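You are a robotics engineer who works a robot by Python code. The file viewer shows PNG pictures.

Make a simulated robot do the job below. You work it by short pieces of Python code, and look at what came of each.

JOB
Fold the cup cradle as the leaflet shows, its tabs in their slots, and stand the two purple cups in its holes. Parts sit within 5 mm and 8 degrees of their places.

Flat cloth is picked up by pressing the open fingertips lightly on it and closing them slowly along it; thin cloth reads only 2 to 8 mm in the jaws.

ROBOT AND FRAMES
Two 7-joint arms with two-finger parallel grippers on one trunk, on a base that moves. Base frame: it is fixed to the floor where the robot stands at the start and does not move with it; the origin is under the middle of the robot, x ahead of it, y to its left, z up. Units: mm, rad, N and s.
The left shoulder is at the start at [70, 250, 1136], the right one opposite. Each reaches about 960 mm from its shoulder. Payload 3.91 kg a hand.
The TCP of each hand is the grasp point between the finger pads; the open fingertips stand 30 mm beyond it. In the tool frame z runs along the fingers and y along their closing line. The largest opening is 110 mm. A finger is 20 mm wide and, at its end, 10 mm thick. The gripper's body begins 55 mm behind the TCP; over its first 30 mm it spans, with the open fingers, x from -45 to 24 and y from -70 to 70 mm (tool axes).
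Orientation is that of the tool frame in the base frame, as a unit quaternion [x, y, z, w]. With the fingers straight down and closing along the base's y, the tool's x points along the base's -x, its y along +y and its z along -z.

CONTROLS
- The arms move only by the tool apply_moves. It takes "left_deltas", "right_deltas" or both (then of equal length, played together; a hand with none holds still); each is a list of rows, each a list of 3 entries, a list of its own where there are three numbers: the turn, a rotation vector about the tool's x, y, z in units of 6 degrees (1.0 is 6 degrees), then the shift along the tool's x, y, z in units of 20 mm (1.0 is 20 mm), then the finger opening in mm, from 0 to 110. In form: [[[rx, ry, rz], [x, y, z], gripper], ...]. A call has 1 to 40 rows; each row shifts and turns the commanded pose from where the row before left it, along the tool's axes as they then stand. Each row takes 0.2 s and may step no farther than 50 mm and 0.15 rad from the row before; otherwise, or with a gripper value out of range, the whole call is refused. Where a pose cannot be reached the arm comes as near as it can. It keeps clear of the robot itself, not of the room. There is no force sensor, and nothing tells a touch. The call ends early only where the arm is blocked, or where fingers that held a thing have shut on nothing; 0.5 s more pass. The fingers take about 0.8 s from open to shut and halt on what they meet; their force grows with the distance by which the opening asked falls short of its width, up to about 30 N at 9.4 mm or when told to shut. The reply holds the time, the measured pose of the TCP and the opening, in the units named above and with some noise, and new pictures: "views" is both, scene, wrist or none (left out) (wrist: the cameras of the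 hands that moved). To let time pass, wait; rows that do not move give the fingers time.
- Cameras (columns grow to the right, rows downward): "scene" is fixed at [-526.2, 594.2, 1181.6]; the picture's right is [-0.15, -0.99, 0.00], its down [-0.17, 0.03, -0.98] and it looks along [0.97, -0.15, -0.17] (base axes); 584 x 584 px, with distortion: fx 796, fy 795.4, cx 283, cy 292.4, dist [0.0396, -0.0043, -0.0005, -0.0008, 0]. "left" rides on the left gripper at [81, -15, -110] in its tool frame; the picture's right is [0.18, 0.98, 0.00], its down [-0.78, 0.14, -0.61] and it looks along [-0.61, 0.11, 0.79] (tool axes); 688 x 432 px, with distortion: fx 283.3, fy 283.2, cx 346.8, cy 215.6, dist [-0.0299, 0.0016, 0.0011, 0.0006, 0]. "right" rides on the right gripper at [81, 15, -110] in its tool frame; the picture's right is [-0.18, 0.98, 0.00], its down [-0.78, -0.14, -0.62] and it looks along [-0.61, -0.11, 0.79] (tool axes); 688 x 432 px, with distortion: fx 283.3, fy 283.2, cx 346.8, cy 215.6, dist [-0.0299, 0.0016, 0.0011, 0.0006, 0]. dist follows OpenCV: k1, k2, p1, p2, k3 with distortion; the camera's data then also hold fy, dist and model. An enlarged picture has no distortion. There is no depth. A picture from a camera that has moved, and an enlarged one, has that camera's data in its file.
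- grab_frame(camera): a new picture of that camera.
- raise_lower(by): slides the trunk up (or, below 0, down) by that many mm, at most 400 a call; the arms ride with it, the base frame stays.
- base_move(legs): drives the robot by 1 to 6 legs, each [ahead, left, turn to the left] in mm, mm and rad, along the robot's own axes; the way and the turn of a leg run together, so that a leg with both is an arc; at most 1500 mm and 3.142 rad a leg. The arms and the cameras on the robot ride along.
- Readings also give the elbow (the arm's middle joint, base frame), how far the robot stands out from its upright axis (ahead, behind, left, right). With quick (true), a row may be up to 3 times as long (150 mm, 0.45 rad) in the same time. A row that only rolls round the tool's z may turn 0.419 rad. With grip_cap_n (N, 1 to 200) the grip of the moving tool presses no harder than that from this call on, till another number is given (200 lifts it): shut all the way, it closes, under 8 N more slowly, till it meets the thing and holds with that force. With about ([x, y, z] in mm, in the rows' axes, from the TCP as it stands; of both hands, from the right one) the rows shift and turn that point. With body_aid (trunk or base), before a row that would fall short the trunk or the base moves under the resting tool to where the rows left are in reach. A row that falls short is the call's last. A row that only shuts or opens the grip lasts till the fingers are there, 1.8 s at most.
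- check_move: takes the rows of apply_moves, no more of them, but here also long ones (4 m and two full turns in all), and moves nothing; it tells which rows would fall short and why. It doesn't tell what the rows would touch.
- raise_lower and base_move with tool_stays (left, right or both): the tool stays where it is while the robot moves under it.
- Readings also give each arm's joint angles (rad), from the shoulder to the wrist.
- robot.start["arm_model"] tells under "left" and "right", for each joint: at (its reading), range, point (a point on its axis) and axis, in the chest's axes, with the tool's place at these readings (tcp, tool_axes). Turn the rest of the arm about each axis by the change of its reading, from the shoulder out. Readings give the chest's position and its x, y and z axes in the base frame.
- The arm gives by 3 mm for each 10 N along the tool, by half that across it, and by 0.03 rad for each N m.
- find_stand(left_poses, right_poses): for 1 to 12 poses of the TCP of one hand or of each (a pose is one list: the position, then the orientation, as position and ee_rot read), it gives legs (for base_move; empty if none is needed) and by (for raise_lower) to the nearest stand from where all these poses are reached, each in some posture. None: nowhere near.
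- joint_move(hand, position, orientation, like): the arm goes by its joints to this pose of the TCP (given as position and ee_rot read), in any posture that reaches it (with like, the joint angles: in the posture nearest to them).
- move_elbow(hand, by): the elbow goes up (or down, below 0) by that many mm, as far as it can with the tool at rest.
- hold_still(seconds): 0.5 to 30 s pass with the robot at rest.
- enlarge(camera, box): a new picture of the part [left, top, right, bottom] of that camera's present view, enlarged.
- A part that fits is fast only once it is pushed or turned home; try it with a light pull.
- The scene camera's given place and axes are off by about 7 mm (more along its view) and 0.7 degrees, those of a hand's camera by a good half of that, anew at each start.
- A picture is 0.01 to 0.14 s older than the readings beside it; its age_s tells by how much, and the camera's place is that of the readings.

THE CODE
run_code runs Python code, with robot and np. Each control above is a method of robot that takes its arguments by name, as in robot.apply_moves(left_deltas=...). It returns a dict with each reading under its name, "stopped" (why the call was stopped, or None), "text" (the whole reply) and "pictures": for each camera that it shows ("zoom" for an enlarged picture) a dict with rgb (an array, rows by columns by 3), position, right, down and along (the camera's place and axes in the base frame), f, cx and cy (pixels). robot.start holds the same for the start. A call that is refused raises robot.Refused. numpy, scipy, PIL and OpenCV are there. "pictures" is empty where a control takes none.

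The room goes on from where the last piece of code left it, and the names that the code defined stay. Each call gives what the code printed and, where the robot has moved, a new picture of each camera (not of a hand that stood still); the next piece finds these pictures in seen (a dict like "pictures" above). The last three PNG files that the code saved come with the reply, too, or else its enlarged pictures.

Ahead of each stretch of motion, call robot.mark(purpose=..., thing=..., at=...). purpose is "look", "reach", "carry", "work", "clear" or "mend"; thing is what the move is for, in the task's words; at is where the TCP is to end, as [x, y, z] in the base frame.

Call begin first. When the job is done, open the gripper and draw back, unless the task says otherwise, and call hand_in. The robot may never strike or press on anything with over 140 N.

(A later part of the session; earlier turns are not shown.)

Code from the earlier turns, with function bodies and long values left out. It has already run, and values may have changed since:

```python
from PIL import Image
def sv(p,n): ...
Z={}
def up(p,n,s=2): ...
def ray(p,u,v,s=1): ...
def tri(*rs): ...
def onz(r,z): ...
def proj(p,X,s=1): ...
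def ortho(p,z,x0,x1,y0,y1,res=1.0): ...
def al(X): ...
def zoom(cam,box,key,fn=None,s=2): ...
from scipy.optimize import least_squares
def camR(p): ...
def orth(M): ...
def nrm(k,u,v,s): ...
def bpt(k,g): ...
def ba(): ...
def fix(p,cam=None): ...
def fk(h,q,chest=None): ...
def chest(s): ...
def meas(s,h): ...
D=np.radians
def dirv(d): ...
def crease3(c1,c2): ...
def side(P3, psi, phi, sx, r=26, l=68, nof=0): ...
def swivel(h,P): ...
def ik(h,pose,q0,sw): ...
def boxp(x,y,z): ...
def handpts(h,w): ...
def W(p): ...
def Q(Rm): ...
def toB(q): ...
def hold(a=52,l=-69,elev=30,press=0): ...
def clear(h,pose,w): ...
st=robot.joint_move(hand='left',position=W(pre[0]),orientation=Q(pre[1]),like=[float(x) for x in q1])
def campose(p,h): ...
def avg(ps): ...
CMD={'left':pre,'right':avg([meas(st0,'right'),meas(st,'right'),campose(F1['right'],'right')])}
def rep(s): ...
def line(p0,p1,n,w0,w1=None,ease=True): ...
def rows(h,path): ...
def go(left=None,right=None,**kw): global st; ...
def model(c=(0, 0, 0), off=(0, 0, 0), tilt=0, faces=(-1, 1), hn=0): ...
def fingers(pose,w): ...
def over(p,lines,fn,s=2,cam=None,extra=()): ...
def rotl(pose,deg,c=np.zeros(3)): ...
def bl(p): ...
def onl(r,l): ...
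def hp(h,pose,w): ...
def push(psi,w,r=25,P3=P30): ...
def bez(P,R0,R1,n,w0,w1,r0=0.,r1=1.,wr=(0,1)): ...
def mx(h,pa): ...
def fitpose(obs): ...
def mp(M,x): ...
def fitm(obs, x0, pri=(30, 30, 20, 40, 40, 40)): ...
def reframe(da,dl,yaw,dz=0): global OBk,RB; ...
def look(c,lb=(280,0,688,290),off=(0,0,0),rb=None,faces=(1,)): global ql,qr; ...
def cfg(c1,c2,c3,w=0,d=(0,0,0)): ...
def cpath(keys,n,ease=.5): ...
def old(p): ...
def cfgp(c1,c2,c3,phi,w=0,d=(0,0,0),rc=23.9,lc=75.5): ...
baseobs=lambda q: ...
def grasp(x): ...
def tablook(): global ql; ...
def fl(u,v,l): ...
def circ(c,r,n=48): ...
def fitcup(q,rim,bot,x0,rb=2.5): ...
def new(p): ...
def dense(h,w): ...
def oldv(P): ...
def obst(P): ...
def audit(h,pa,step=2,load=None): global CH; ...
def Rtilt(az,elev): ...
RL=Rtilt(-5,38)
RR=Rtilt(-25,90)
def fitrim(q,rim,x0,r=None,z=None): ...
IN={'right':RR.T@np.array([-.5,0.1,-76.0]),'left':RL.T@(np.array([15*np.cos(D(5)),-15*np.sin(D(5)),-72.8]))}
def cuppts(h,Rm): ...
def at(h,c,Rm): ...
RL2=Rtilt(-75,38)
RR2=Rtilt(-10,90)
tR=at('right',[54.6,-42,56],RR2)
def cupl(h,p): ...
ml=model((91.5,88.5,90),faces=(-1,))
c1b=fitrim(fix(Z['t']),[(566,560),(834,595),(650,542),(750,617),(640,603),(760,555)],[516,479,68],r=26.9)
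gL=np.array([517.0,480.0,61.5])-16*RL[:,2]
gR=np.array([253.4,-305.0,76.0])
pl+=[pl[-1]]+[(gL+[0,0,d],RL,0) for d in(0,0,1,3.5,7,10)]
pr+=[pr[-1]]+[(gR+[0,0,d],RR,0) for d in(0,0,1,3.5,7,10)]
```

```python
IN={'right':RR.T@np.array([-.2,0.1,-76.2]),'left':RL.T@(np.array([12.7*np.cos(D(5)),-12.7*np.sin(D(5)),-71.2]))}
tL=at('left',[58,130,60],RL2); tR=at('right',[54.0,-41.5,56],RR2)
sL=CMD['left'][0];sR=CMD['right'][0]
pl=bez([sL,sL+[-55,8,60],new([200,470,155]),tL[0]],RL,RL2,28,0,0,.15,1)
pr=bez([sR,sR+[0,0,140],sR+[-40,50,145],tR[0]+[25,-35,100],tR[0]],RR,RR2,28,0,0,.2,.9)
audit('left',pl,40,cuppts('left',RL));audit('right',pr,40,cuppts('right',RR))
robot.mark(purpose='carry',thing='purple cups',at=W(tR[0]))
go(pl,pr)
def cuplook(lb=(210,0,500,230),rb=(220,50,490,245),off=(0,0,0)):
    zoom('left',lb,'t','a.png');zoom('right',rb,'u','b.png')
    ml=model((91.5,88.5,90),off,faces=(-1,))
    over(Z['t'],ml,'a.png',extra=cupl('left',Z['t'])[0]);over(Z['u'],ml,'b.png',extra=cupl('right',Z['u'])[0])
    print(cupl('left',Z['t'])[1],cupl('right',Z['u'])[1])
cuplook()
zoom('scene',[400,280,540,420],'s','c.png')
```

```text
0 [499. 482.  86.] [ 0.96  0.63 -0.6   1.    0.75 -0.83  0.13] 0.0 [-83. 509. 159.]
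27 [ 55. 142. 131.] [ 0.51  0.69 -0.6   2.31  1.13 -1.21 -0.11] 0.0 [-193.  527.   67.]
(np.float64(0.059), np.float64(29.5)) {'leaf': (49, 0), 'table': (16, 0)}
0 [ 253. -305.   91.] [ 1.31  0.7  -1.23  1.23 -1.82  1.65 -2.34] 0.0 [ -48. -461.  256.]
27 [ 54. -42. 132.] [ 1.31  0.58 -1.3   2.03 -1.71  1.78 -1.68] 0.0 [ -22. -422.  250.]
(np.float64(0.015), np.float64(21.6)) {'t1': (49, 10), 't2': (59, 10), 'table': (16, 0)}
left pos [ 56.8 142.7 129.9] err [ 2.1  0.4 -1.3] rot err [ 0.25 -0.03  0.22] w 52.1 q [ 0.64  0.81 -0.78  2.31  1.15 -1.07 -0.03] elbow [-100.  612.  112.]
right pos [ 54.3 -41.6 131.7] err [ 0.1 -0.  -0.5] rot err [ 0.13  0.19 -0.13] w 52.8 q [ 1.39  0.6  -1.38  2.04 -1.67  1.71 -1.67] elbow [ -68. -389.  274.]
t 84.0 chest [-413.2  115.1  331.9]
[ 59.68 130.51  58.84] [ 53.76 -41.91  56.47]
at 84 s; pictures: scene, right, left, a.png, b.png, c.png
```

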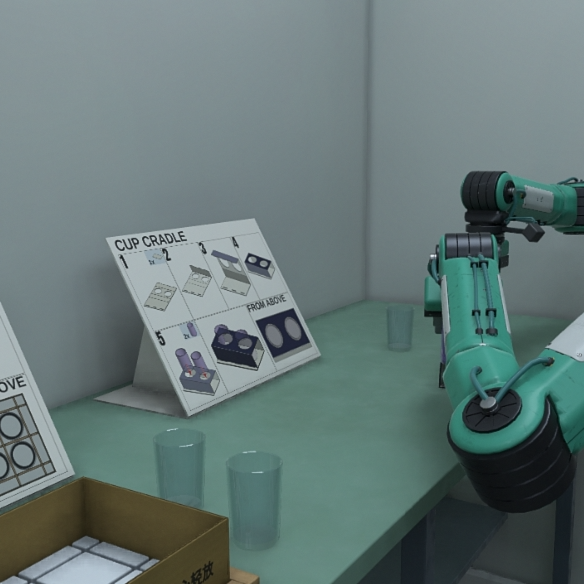

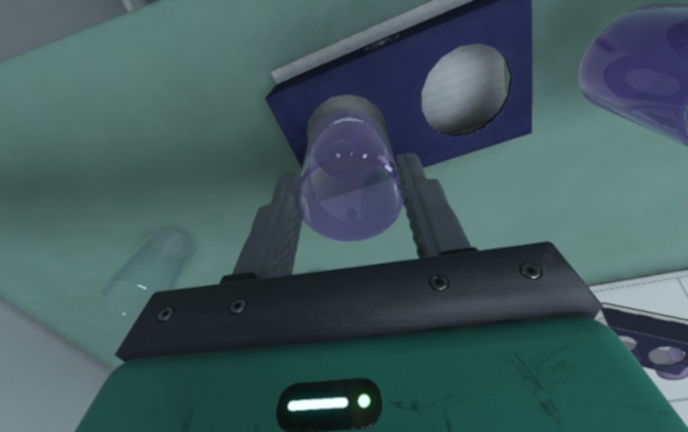

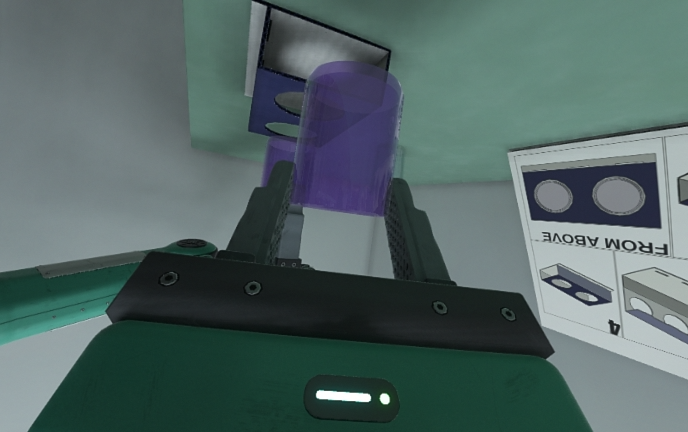

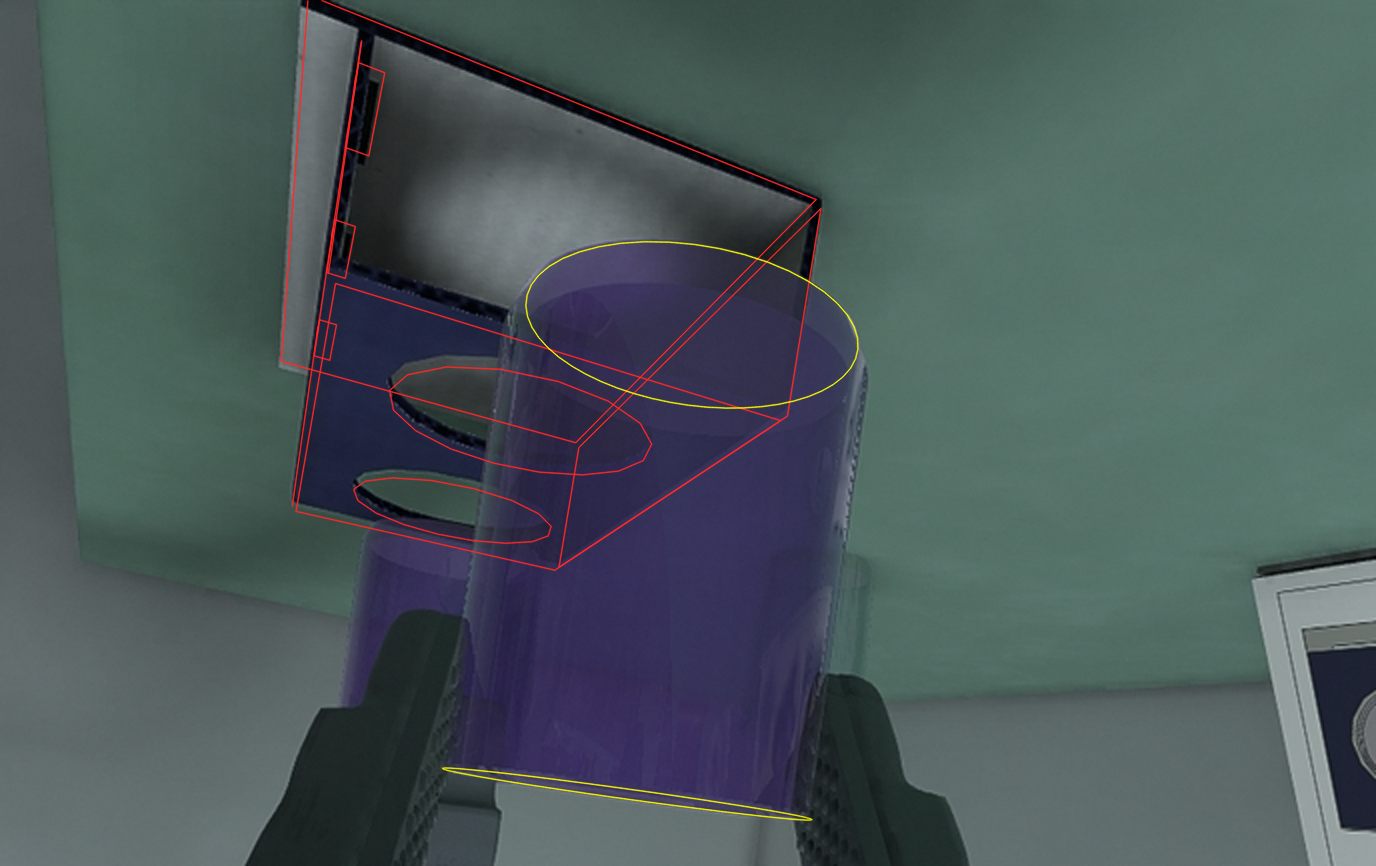

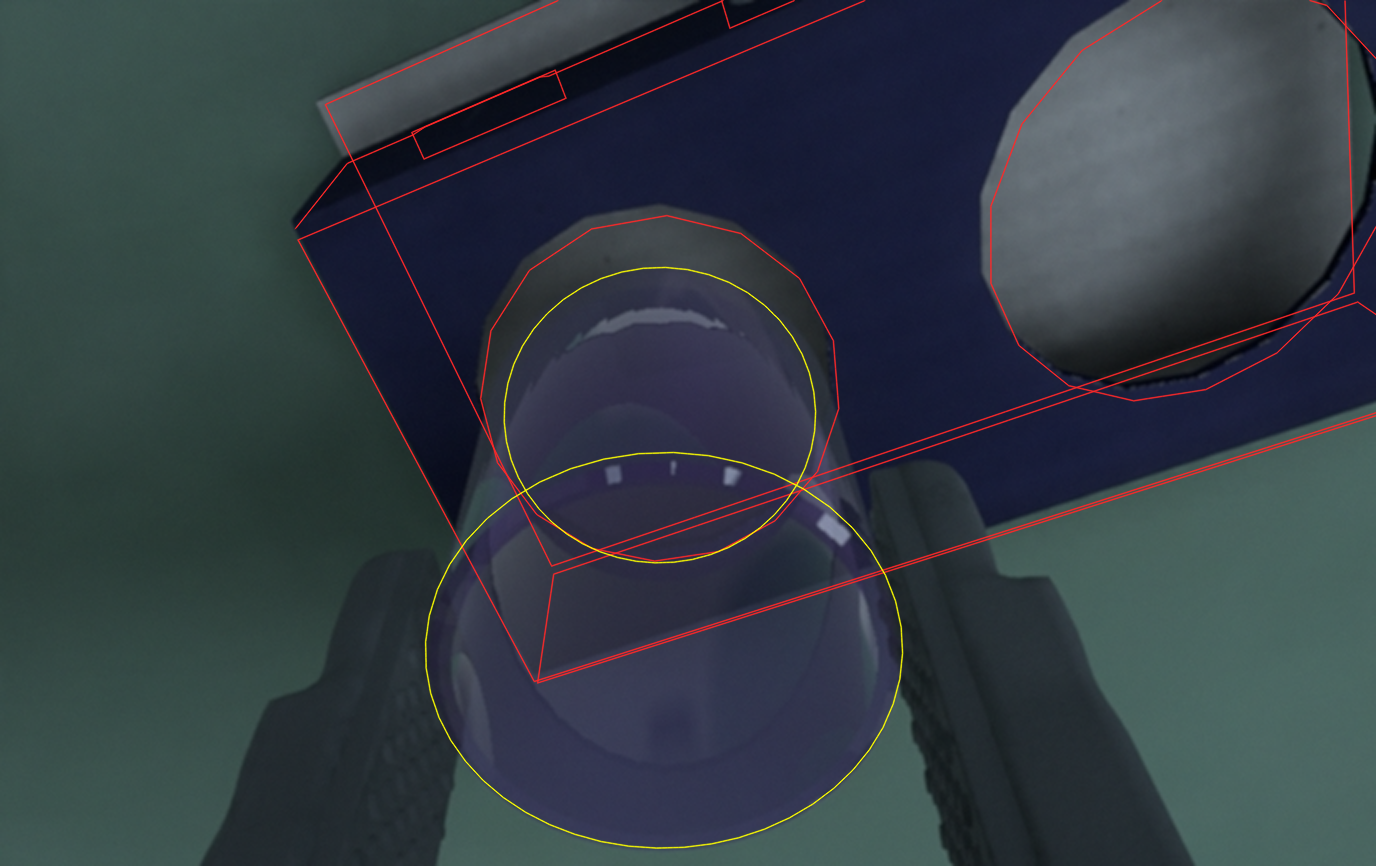

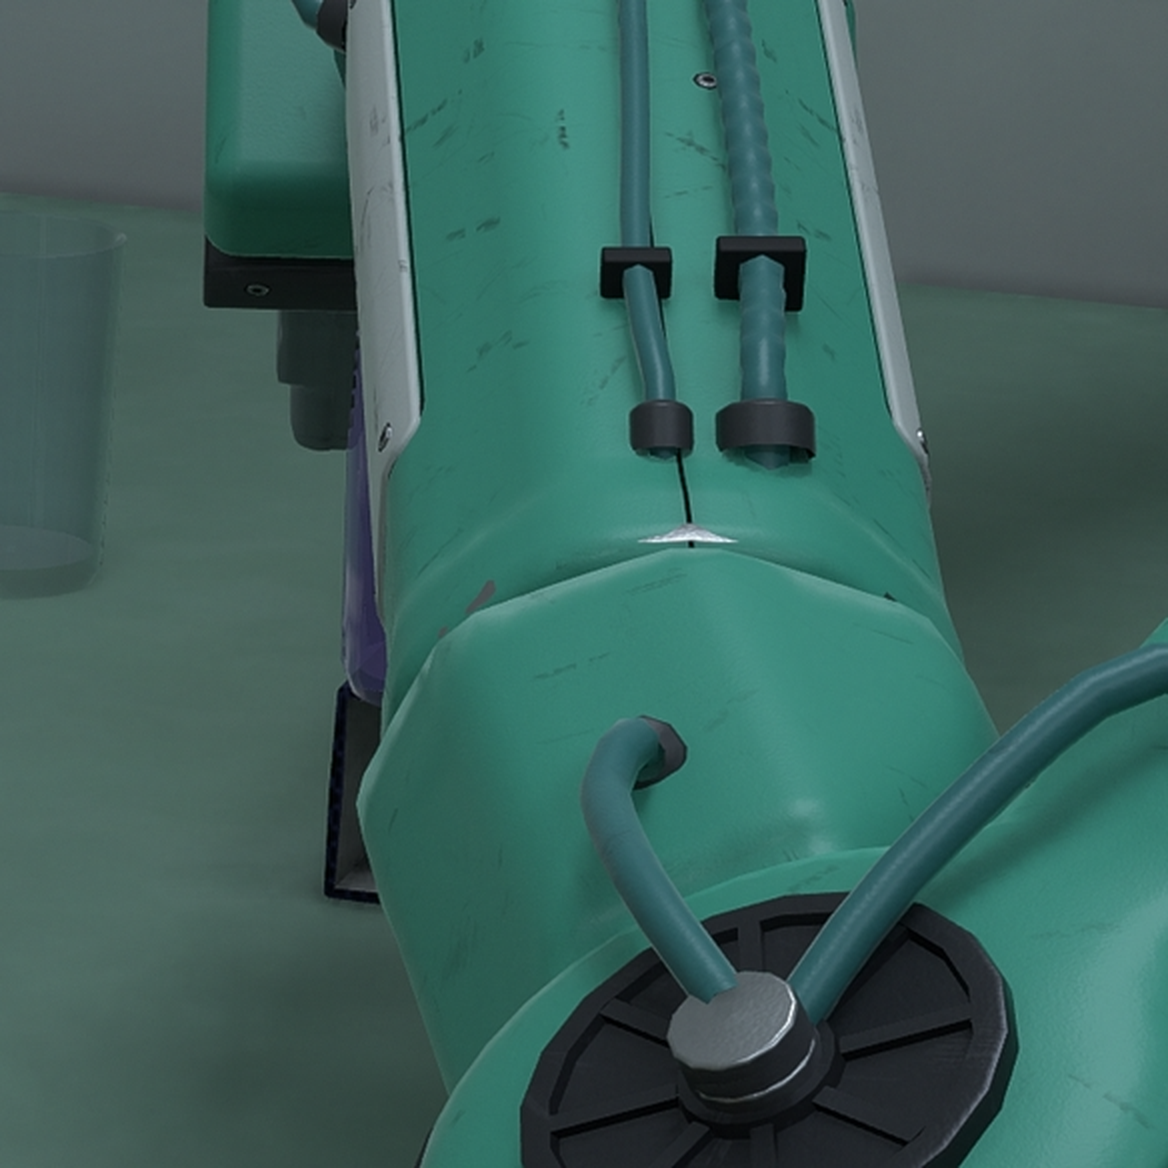

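```python
qr=fix(Z['u'])
def holefit(q,uv,z):
    P=np.array([onz(ray(q,u,v,2),z)[:2] for u,v in uv]); s=least_squares(lambda c:np.linalg.norm(P-c,axis=1)-29.4,[54,P[:,1].mean()]); return s.x,s.fun.round(1)
for z in(44.5,45.5): print(z,holefit(qr,[(659,204),(585,217),(735,222),(522,260),(795,268),(483,323),(829,331)],z),holefit(qr,[(980,195),(1011,110),(1071,37),(981,271)],z))
hR=holefit(qr,[(659,204),(585,217),(735,222),(522,260),(795,268),(483,323),(829,331)],45)[0]
b=cupl('right',Z['u'])[1]; d=np.r_[hR-b[:2],0]; print(d)
assert np.linalg.norm(d)<3
p0=CMD['right']; tot=56.2-2.7
pr=[(p0[0]+d*min(1,(i+1)/2)-[0,0,z],p0[1],0) for i,z in enumerate((2,6,10,14,20,28,37,44,49,tot-1.5,tot))]
robot.mark(purpose='carry',thing='purple cup',at=W(pr[-1][0]))
go(right=pr); cuplook()
```

```text
44.5 (array([ 52.86, -42.32]), array([-0.1,  0. , -0.1,  0. ,  0. ,  0.2,  0.2])) (array([52.58, 41.17]), array([ 0. ,  0.1, -0. , -0. ]))
45.5 (array([ 52.66, -42.26]), array([-0.1,  0. , -0. , -0. ,  0. ,  0.1,  0.1])) (array([52.29, 41.02]), array([ 0. ,  0.1, -0.1, -0. ]))
[-0.99 -0.38  0.  ]
left pos [ 57.  142.8 129.9] err [ 2.3  0.5 -1.3] rot err [ 0.25 -0.03  0.22] w 52.1 q [ 0.64  0.81 -0.78  2.31  1.15 -1.07 -0.03] elbow [-103.  614.  112.]
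right pos [ 53.5 -40.9  79.6] err [0.3 1.  0.9] rot err [ 0.1  -0.06  0.02] w 52.8 q [ 1.31  0.61 -1.44  2.02 -1.77  1.64 -1.69] elbow [ -75. -391.  246.]
t 86.7 chest [-413.2  115.1  331.9]
[ 59.96 130.66  58.84] [ 54.55 -42.5    1.99]
at 87 s; pictures: scene, right, a.png, b.png
```

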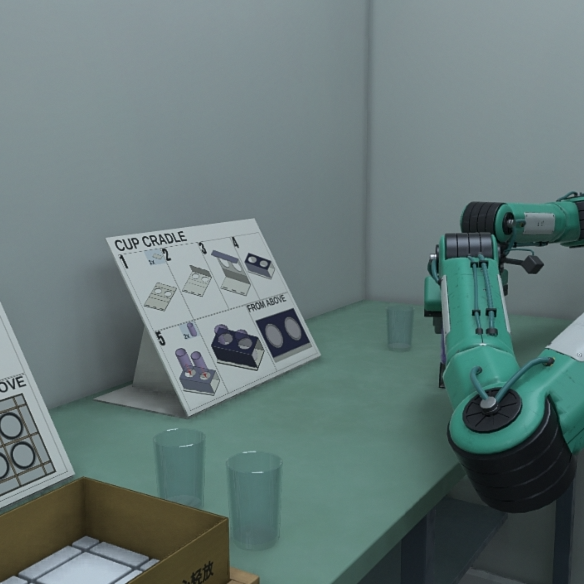

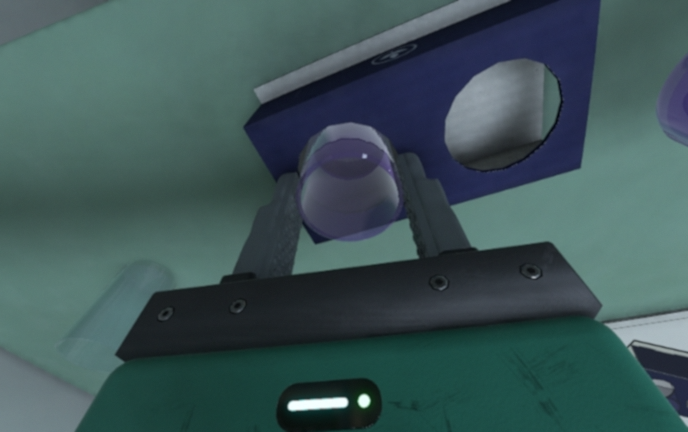

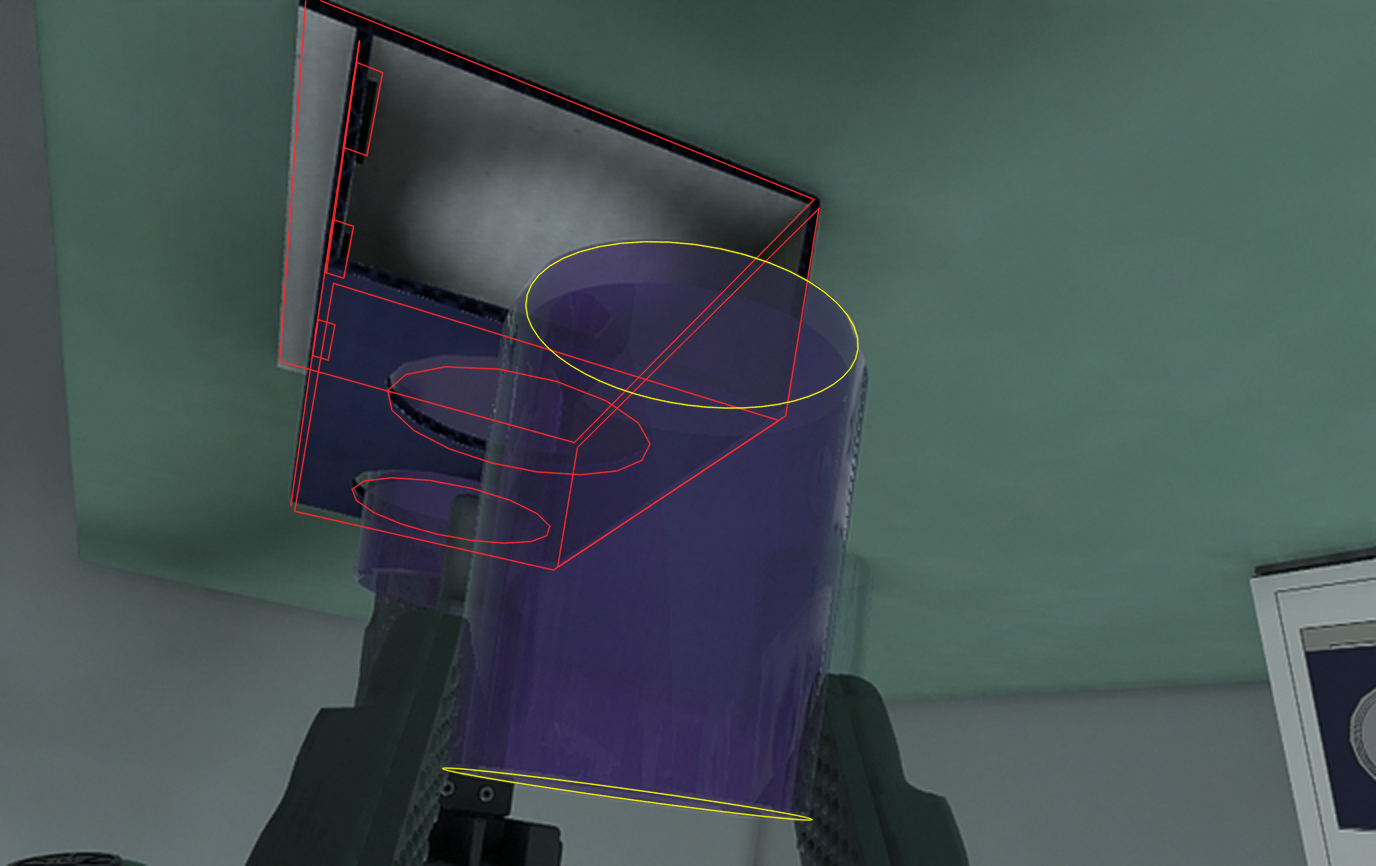

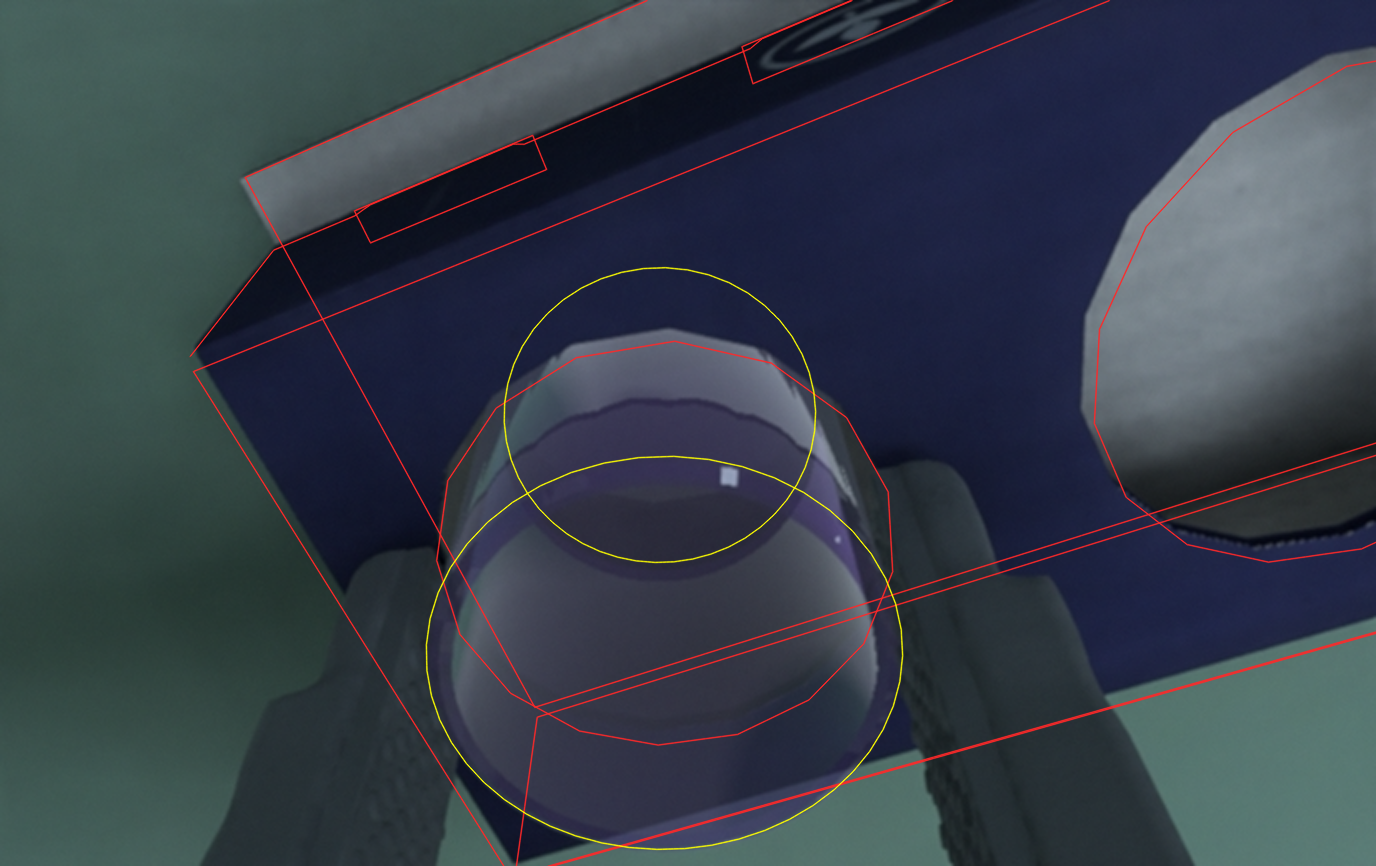

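```python
p0=CMD['right']; endR=np.array([75,-95,165.])
pr=[(*p0,68)]+bez([p0[0],p0[0]+[0,0,75],endR],p0[1],p0[1],9,68,68)
robot.mark(purpose='clear',thing='purple cup',at=W(endR))
go(right=pr)
p0=CMD['left']; p1=(p0[0]+[53.6-59.9,41.7-130.6,-4],p0[1])
robot.mark(purpose='carry',thing='purple cup',at=W(p1[0]))
go(line(p0,p1,8,0)); cuplook(rb=(300,0,640,220))
```

```text
left pos [ 57.  142.7 129.9] err [ 2.3  0.4 -1.3] rot err [ 0.25 -0.03  0.22] w 52.1 q [ 0.64  0.81 -0.78  2.31  1.15 -1.07 -0.03] elbow [-103.  614.  112.]
right pos [ 74.6 -95.3 165.7] err [-0.4 -0.3  0.7] rot err [ 0.1  -0.06  0.02] w 67.9 q [ 1.43  0.71 -1.33  2.   -1.61  1.75 -1.81] elbow [ -94. -420.  291.]
t 89.3 chest [-413.2  114.9  331.9]
left pos [ 47.9  53.3 124.8] err [-0.5 -0.1 -2.4] rot err [ 0.25 -0.03  0.22] w 52.1 q [ 0.71  0.55 -0.9   2.25  0.94 -1.17  0.12] elbow [-57. 523.  77.]
right pos [ 74.4 -95.6 165.5] err [-0.6 -0.6  0.5] rot err [ 0.1  -0.06  0.02] w 67.9 q [ 1.43  0.71 -1.33  2.   -1.61  1.75 -1.81] elbow [ -94. -420.  291.]
t 91.3 chest [-412.8  115.6  332. ]
[53.35 41.57 54.93] [ 75.3  -96.3   88.61]
at 91 s; pictures: scene, right, left, a.png, b.png
```

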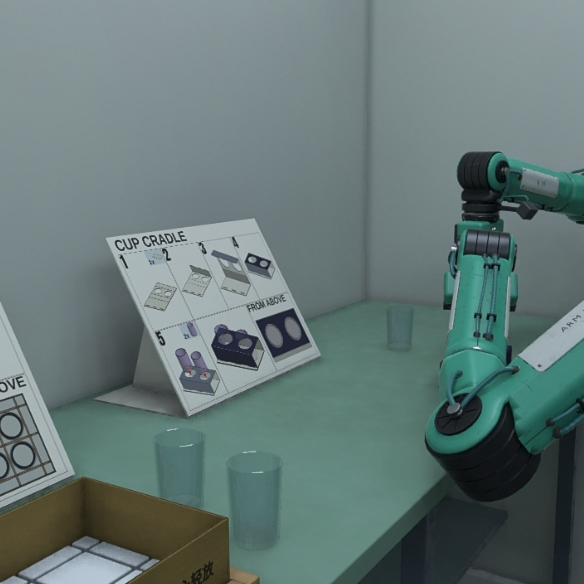

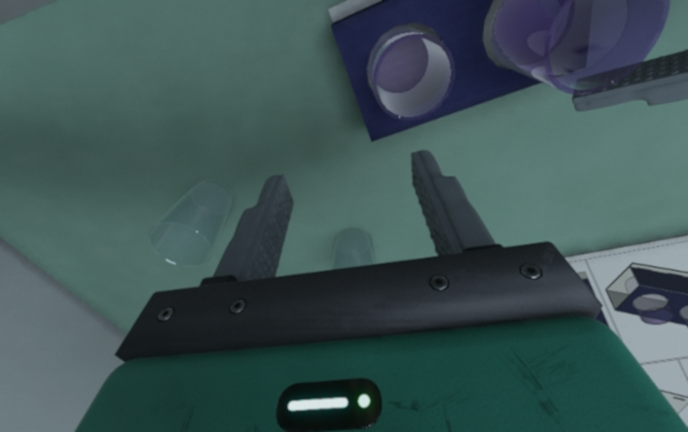

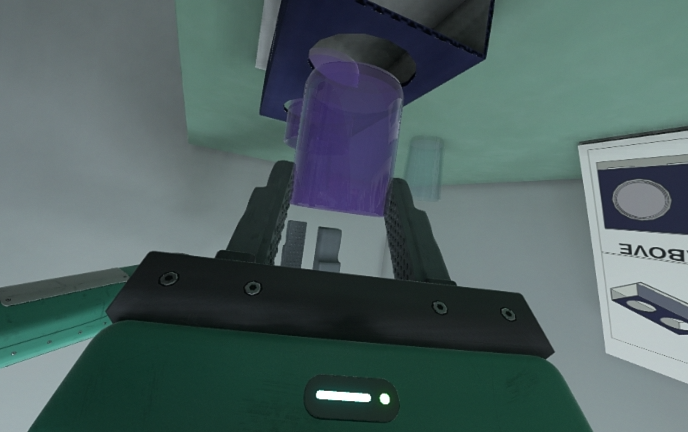

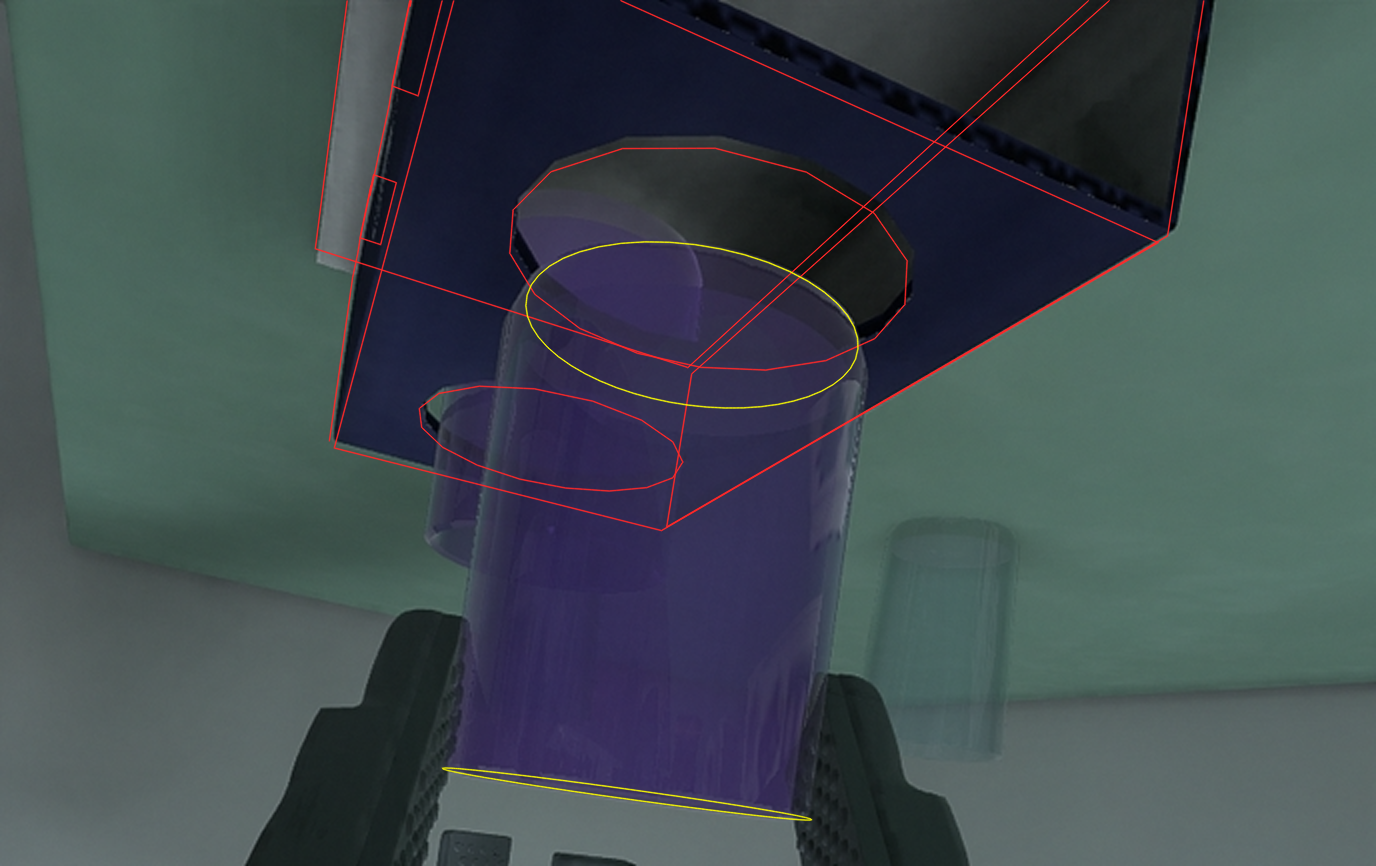

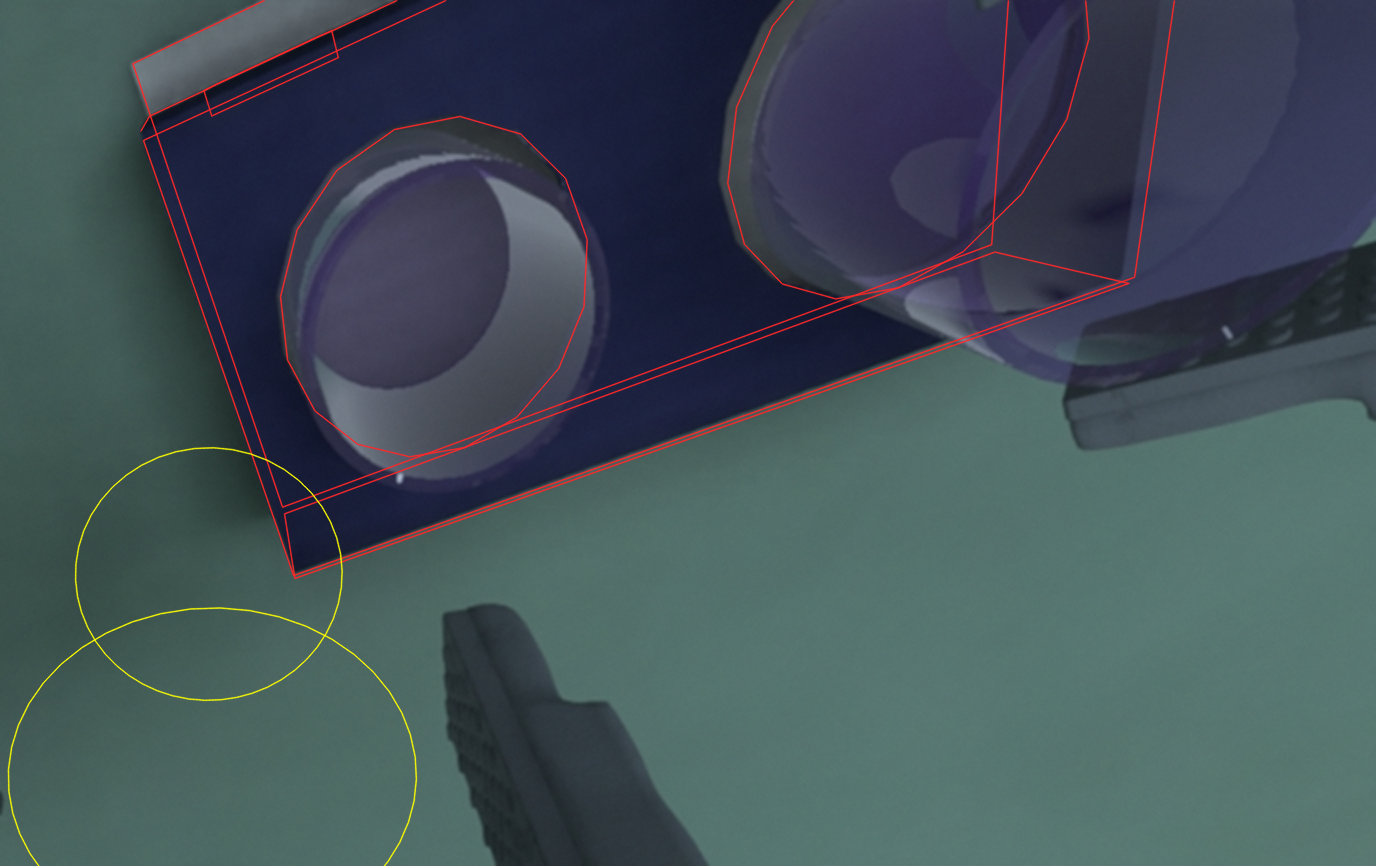

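```python
ql=fix(Z['t']); uv=[(516,201),(556,159),(628,136),(720,136),(812,161),(879,202),(914,252),(911,296)]
def f(x):
    t=x[3]+np.arange(8)*(-np.pi/8); P=np.stack([x[0]+29.4*np.cos(t),x[1]+29.4*np.sin(t),x[2]+0*t],1); return (proj(ql,P,2)-uv).ravel()
s=least_squares(f,[54,42,45,np.pi]);print(s.x,s.fun.round(1))
b=cupl('left',Z['t'])[1]; d=np.r_[s.x[:2]-b[:2],0]; print(b,d,'height over top',b[2]-s.x[2])
over(Z['u'],model((91.5,88.5,90),(-.4,-.4,0),faces=(-1,)),'b.png',extra=cupl('left',Z['t'])[0]+[circ(b+[0,0,4],26.9)])
p0=CMD['left']; tot=b[2]-s.x[2]+42.7
pl=[(p0[0]+d*min(1,(i+1)/2)-[0,0,z],p0[1],0) for i,z in enumerate((2,6,10,14,20,28,37,44,49,tot-1.3,tot))]
audit('left',pl,10)
```

```text
[54.52 43.07 45.14  3.14] [ 0.5 -1.3 -1.   1.6 -0.7  0.7  0.6  0.2  0.5 -0.6  1.6  0.5 -0.9 -1.1 -0.6 -0.3]
[53.35 41.57 54.93] [1.17 1.51 0.  ] height over top 9.795137825459868
0 [ 49.  54. 125.] [ 0.71  0.55 -0.9   2.23  0.95 -1.16  0.1 ] 0.0 [-125.  478.   77.]
10 [50. 55. 75.] [ 0.62  0.57 -0.93  2.19  0.89 -1.06  0.03] 0.0 [-152.  484.   59.]
(np.float64(0.0), np.float64(9.0)) {'table': (49, 10), 'arm-table': (42, 0)}
at 91 s; pictures: b.png
```

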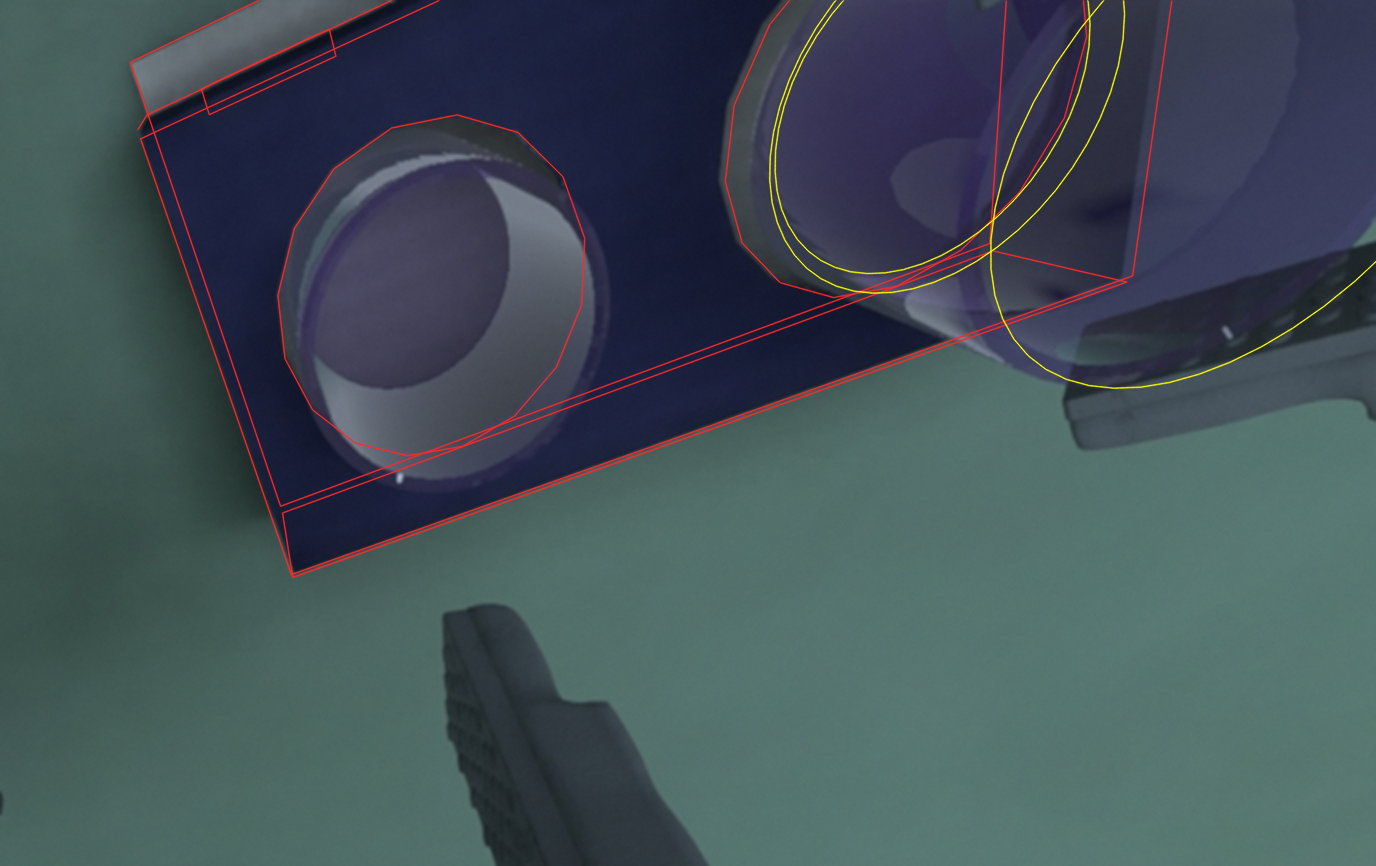

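```python
d=np.array([1.0,1.8,0])
pl=[(p0[0]+d*min(1,(i+1)/2)-[0,0,z],p0[1],0) for i,z in enumerate((1.5,5,9,13,19,27,36,43,48,tot-1.6,tot-.2))]
robot.mark(purpose='carry',thing='purple cup',at=W(pl[-1][0]))
go(pl); cuplook(lb=(230,10,530,230),rb=(300,0,640,220))
```

```text
left pos [49.8 54.6 73.6] err [ 0.4 -0.6 -1.3] rot err [ 0.25 -0.03  0.22] w 52.1 q [ 0.63  0.57 -0.94  2.2   0.88 -1.07  0.04] elbow [-84. 535.  62.]
right pos [ 74.4 -95.6 165.4] err [-0.6 -0.6  0.4] rot err [ 0.1  -0.06  0.02] w 67.9 q [ 1.43  0.71 -1.33  2.   -1.61  1.75 -1.81] elbow [ -94. -420.  291.]
t 93.7 chest [-412.8  115.6  331.9]
[53.58 43.93  4.83] [ 75.29 -96.3   88.6 ]
at 94 s; pictures: scene, left, a.png, b.png
```

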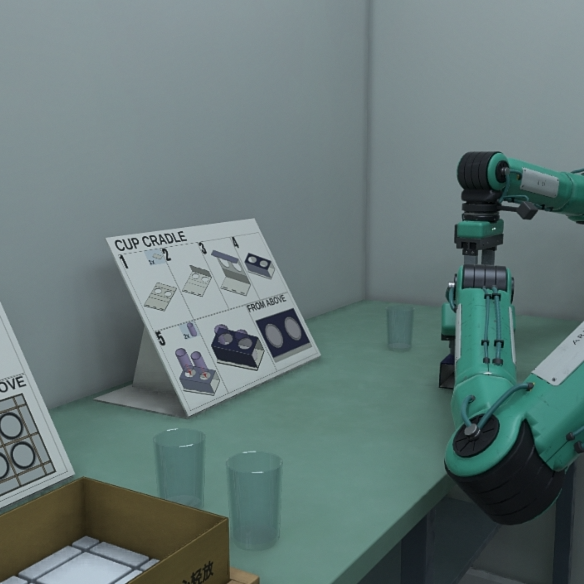

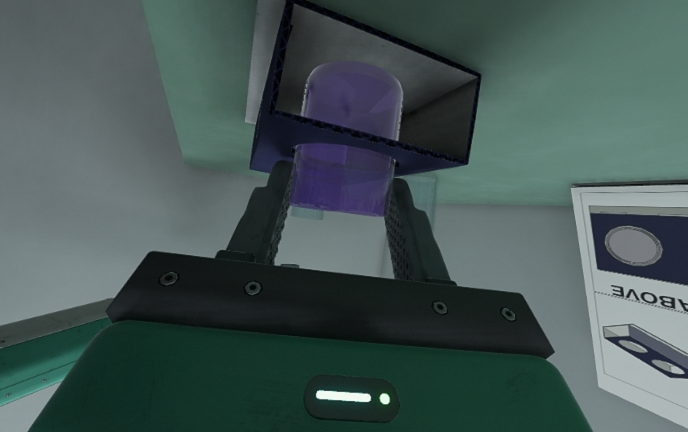

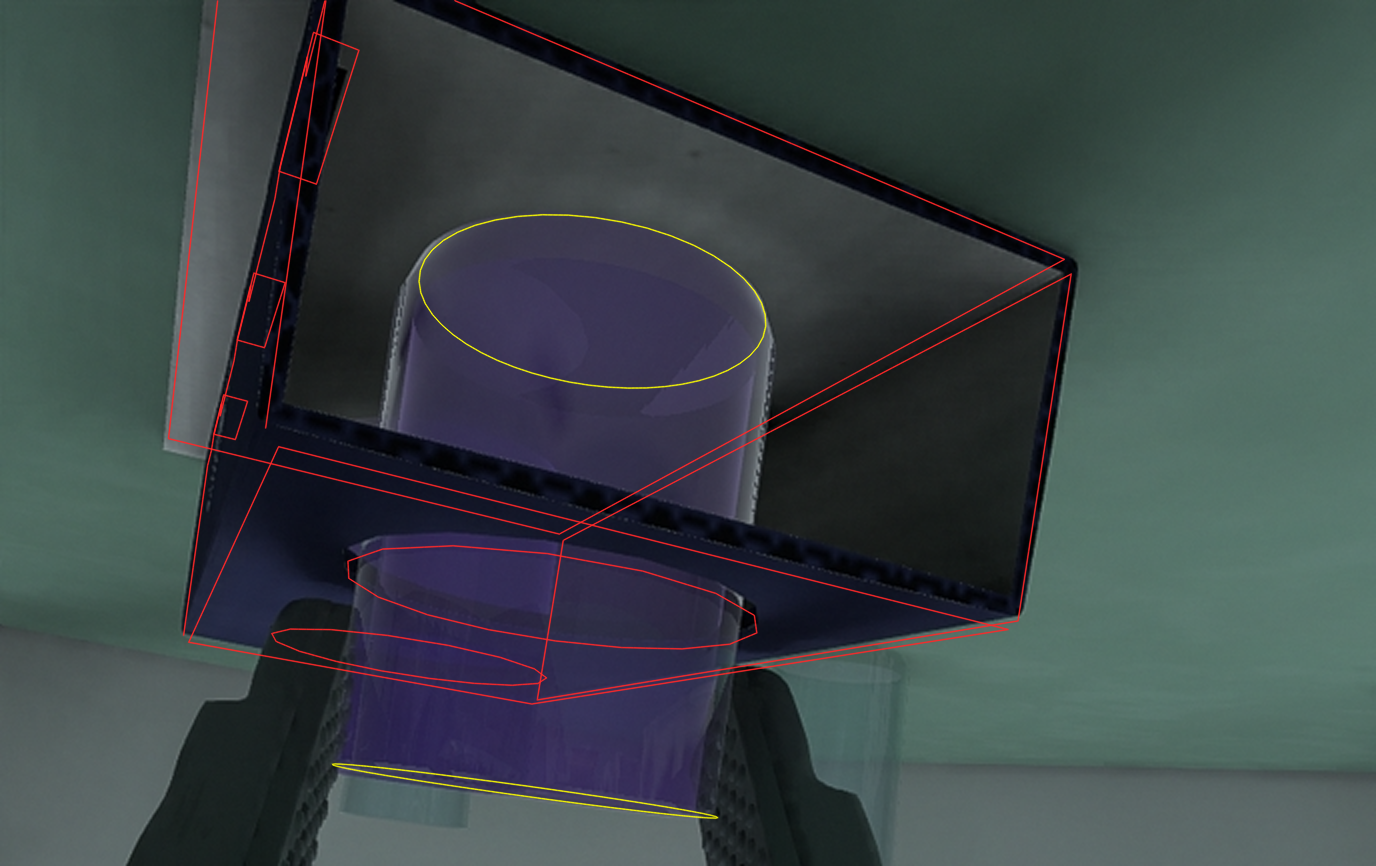

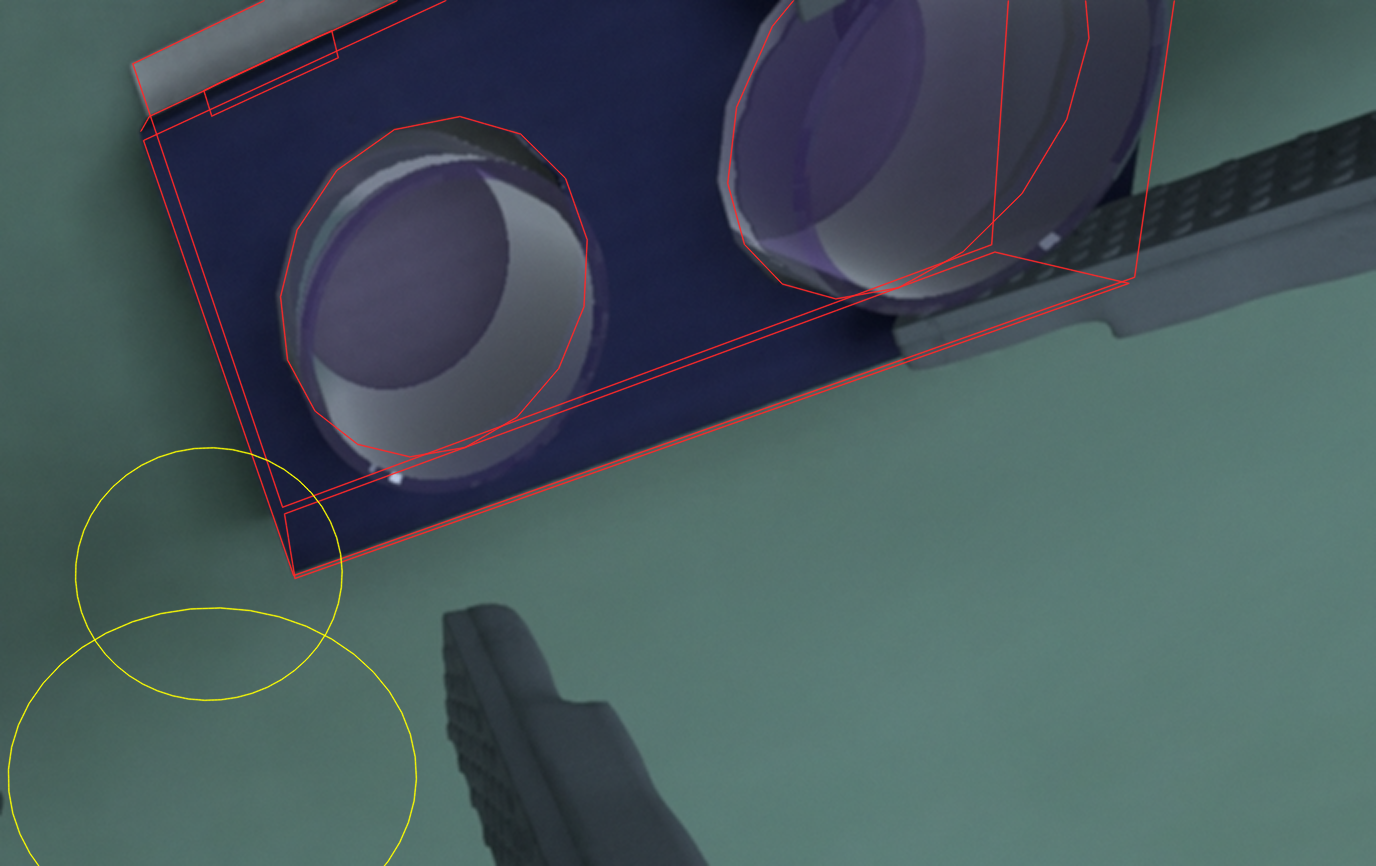

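```python
p0=CMD['left']; endL=np.array([15,195,135.])
pl=[(*p0,72)]+bez([p0[0],p0[0]-70*p0[1][:,2],endL],p0[1],p0[1],9,72,72)
pr=[(*CMD['right'],72)]+line(CMD['right'],(np.array([35,-110,220.]),CMD['right'][1]),9,72)
audit('left',pl,20)
robot.mark(purpose='clear',thing='purple cup',at=W(endL))
go(pl,pr)
ml=model((90,90,90),(-.4,-.4,0),faces=(-1,)); ex=[circ([55,l,z],26.9) for l in(41.6,-42.4) for z in(70.8,)]
for h,k,fn in(('left','t','a.png'),('right','u','b.png')):
    p=robot.grab_frame(camera=h)['pictures'][h]; uv=proj(fix(p,h),np.vstack(ml+ex)); lo=np.maximum(uv.min(0)-10,0);hi=np.minimum(uv.max(0)+10,[688,432])
    zoom(h,[*lo,*hi],k,fn)
up(Z['t'],'c.png')
over(Z['t'],ml,'a.png',extra=ex);over(Z['u'],[],'b.png',extra=ex)
```

```text
0 [49. 55. 75.] [ 0.62  0.57 -0.93  2.19  0.89 -1.06  0.03] 0.0 [-151.  485.   61.]
9 [ 15. 195. 135.] [ 0.33  0.81 -0.41  2.44  1.23 -1.21 -0.16] 0.0 [-255.  565.   73.]
(np.float64(0.0), np.float64(24.0)) {'table': (49, 0), 'arm-table': (51, 0)}
left pos [ 16.1 194.9 134.2] err [ 1.1 -0.1 -0.8] rot err [0.19 0.11 0.02] w 72.4 q [ 0.55  1.03 -0.72  2.44  1.24 -0.95 -0.05] elbow [-153.  675.  154.]
right pos [  34.5 -111.   220.1] err [-0.5 -1.   0.1] rot err [0.06 0.1  0.02] w 72.1 q [ 1.56  0.79 -1.33  2.11 -1.46  1.77 -1.75] elbow [-114. -444.  334.]
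t 96.6 chest [-414.3  115.4  334.5]
at 97 s; pictures: scene, right, left, c.png, a.png, b.png
```

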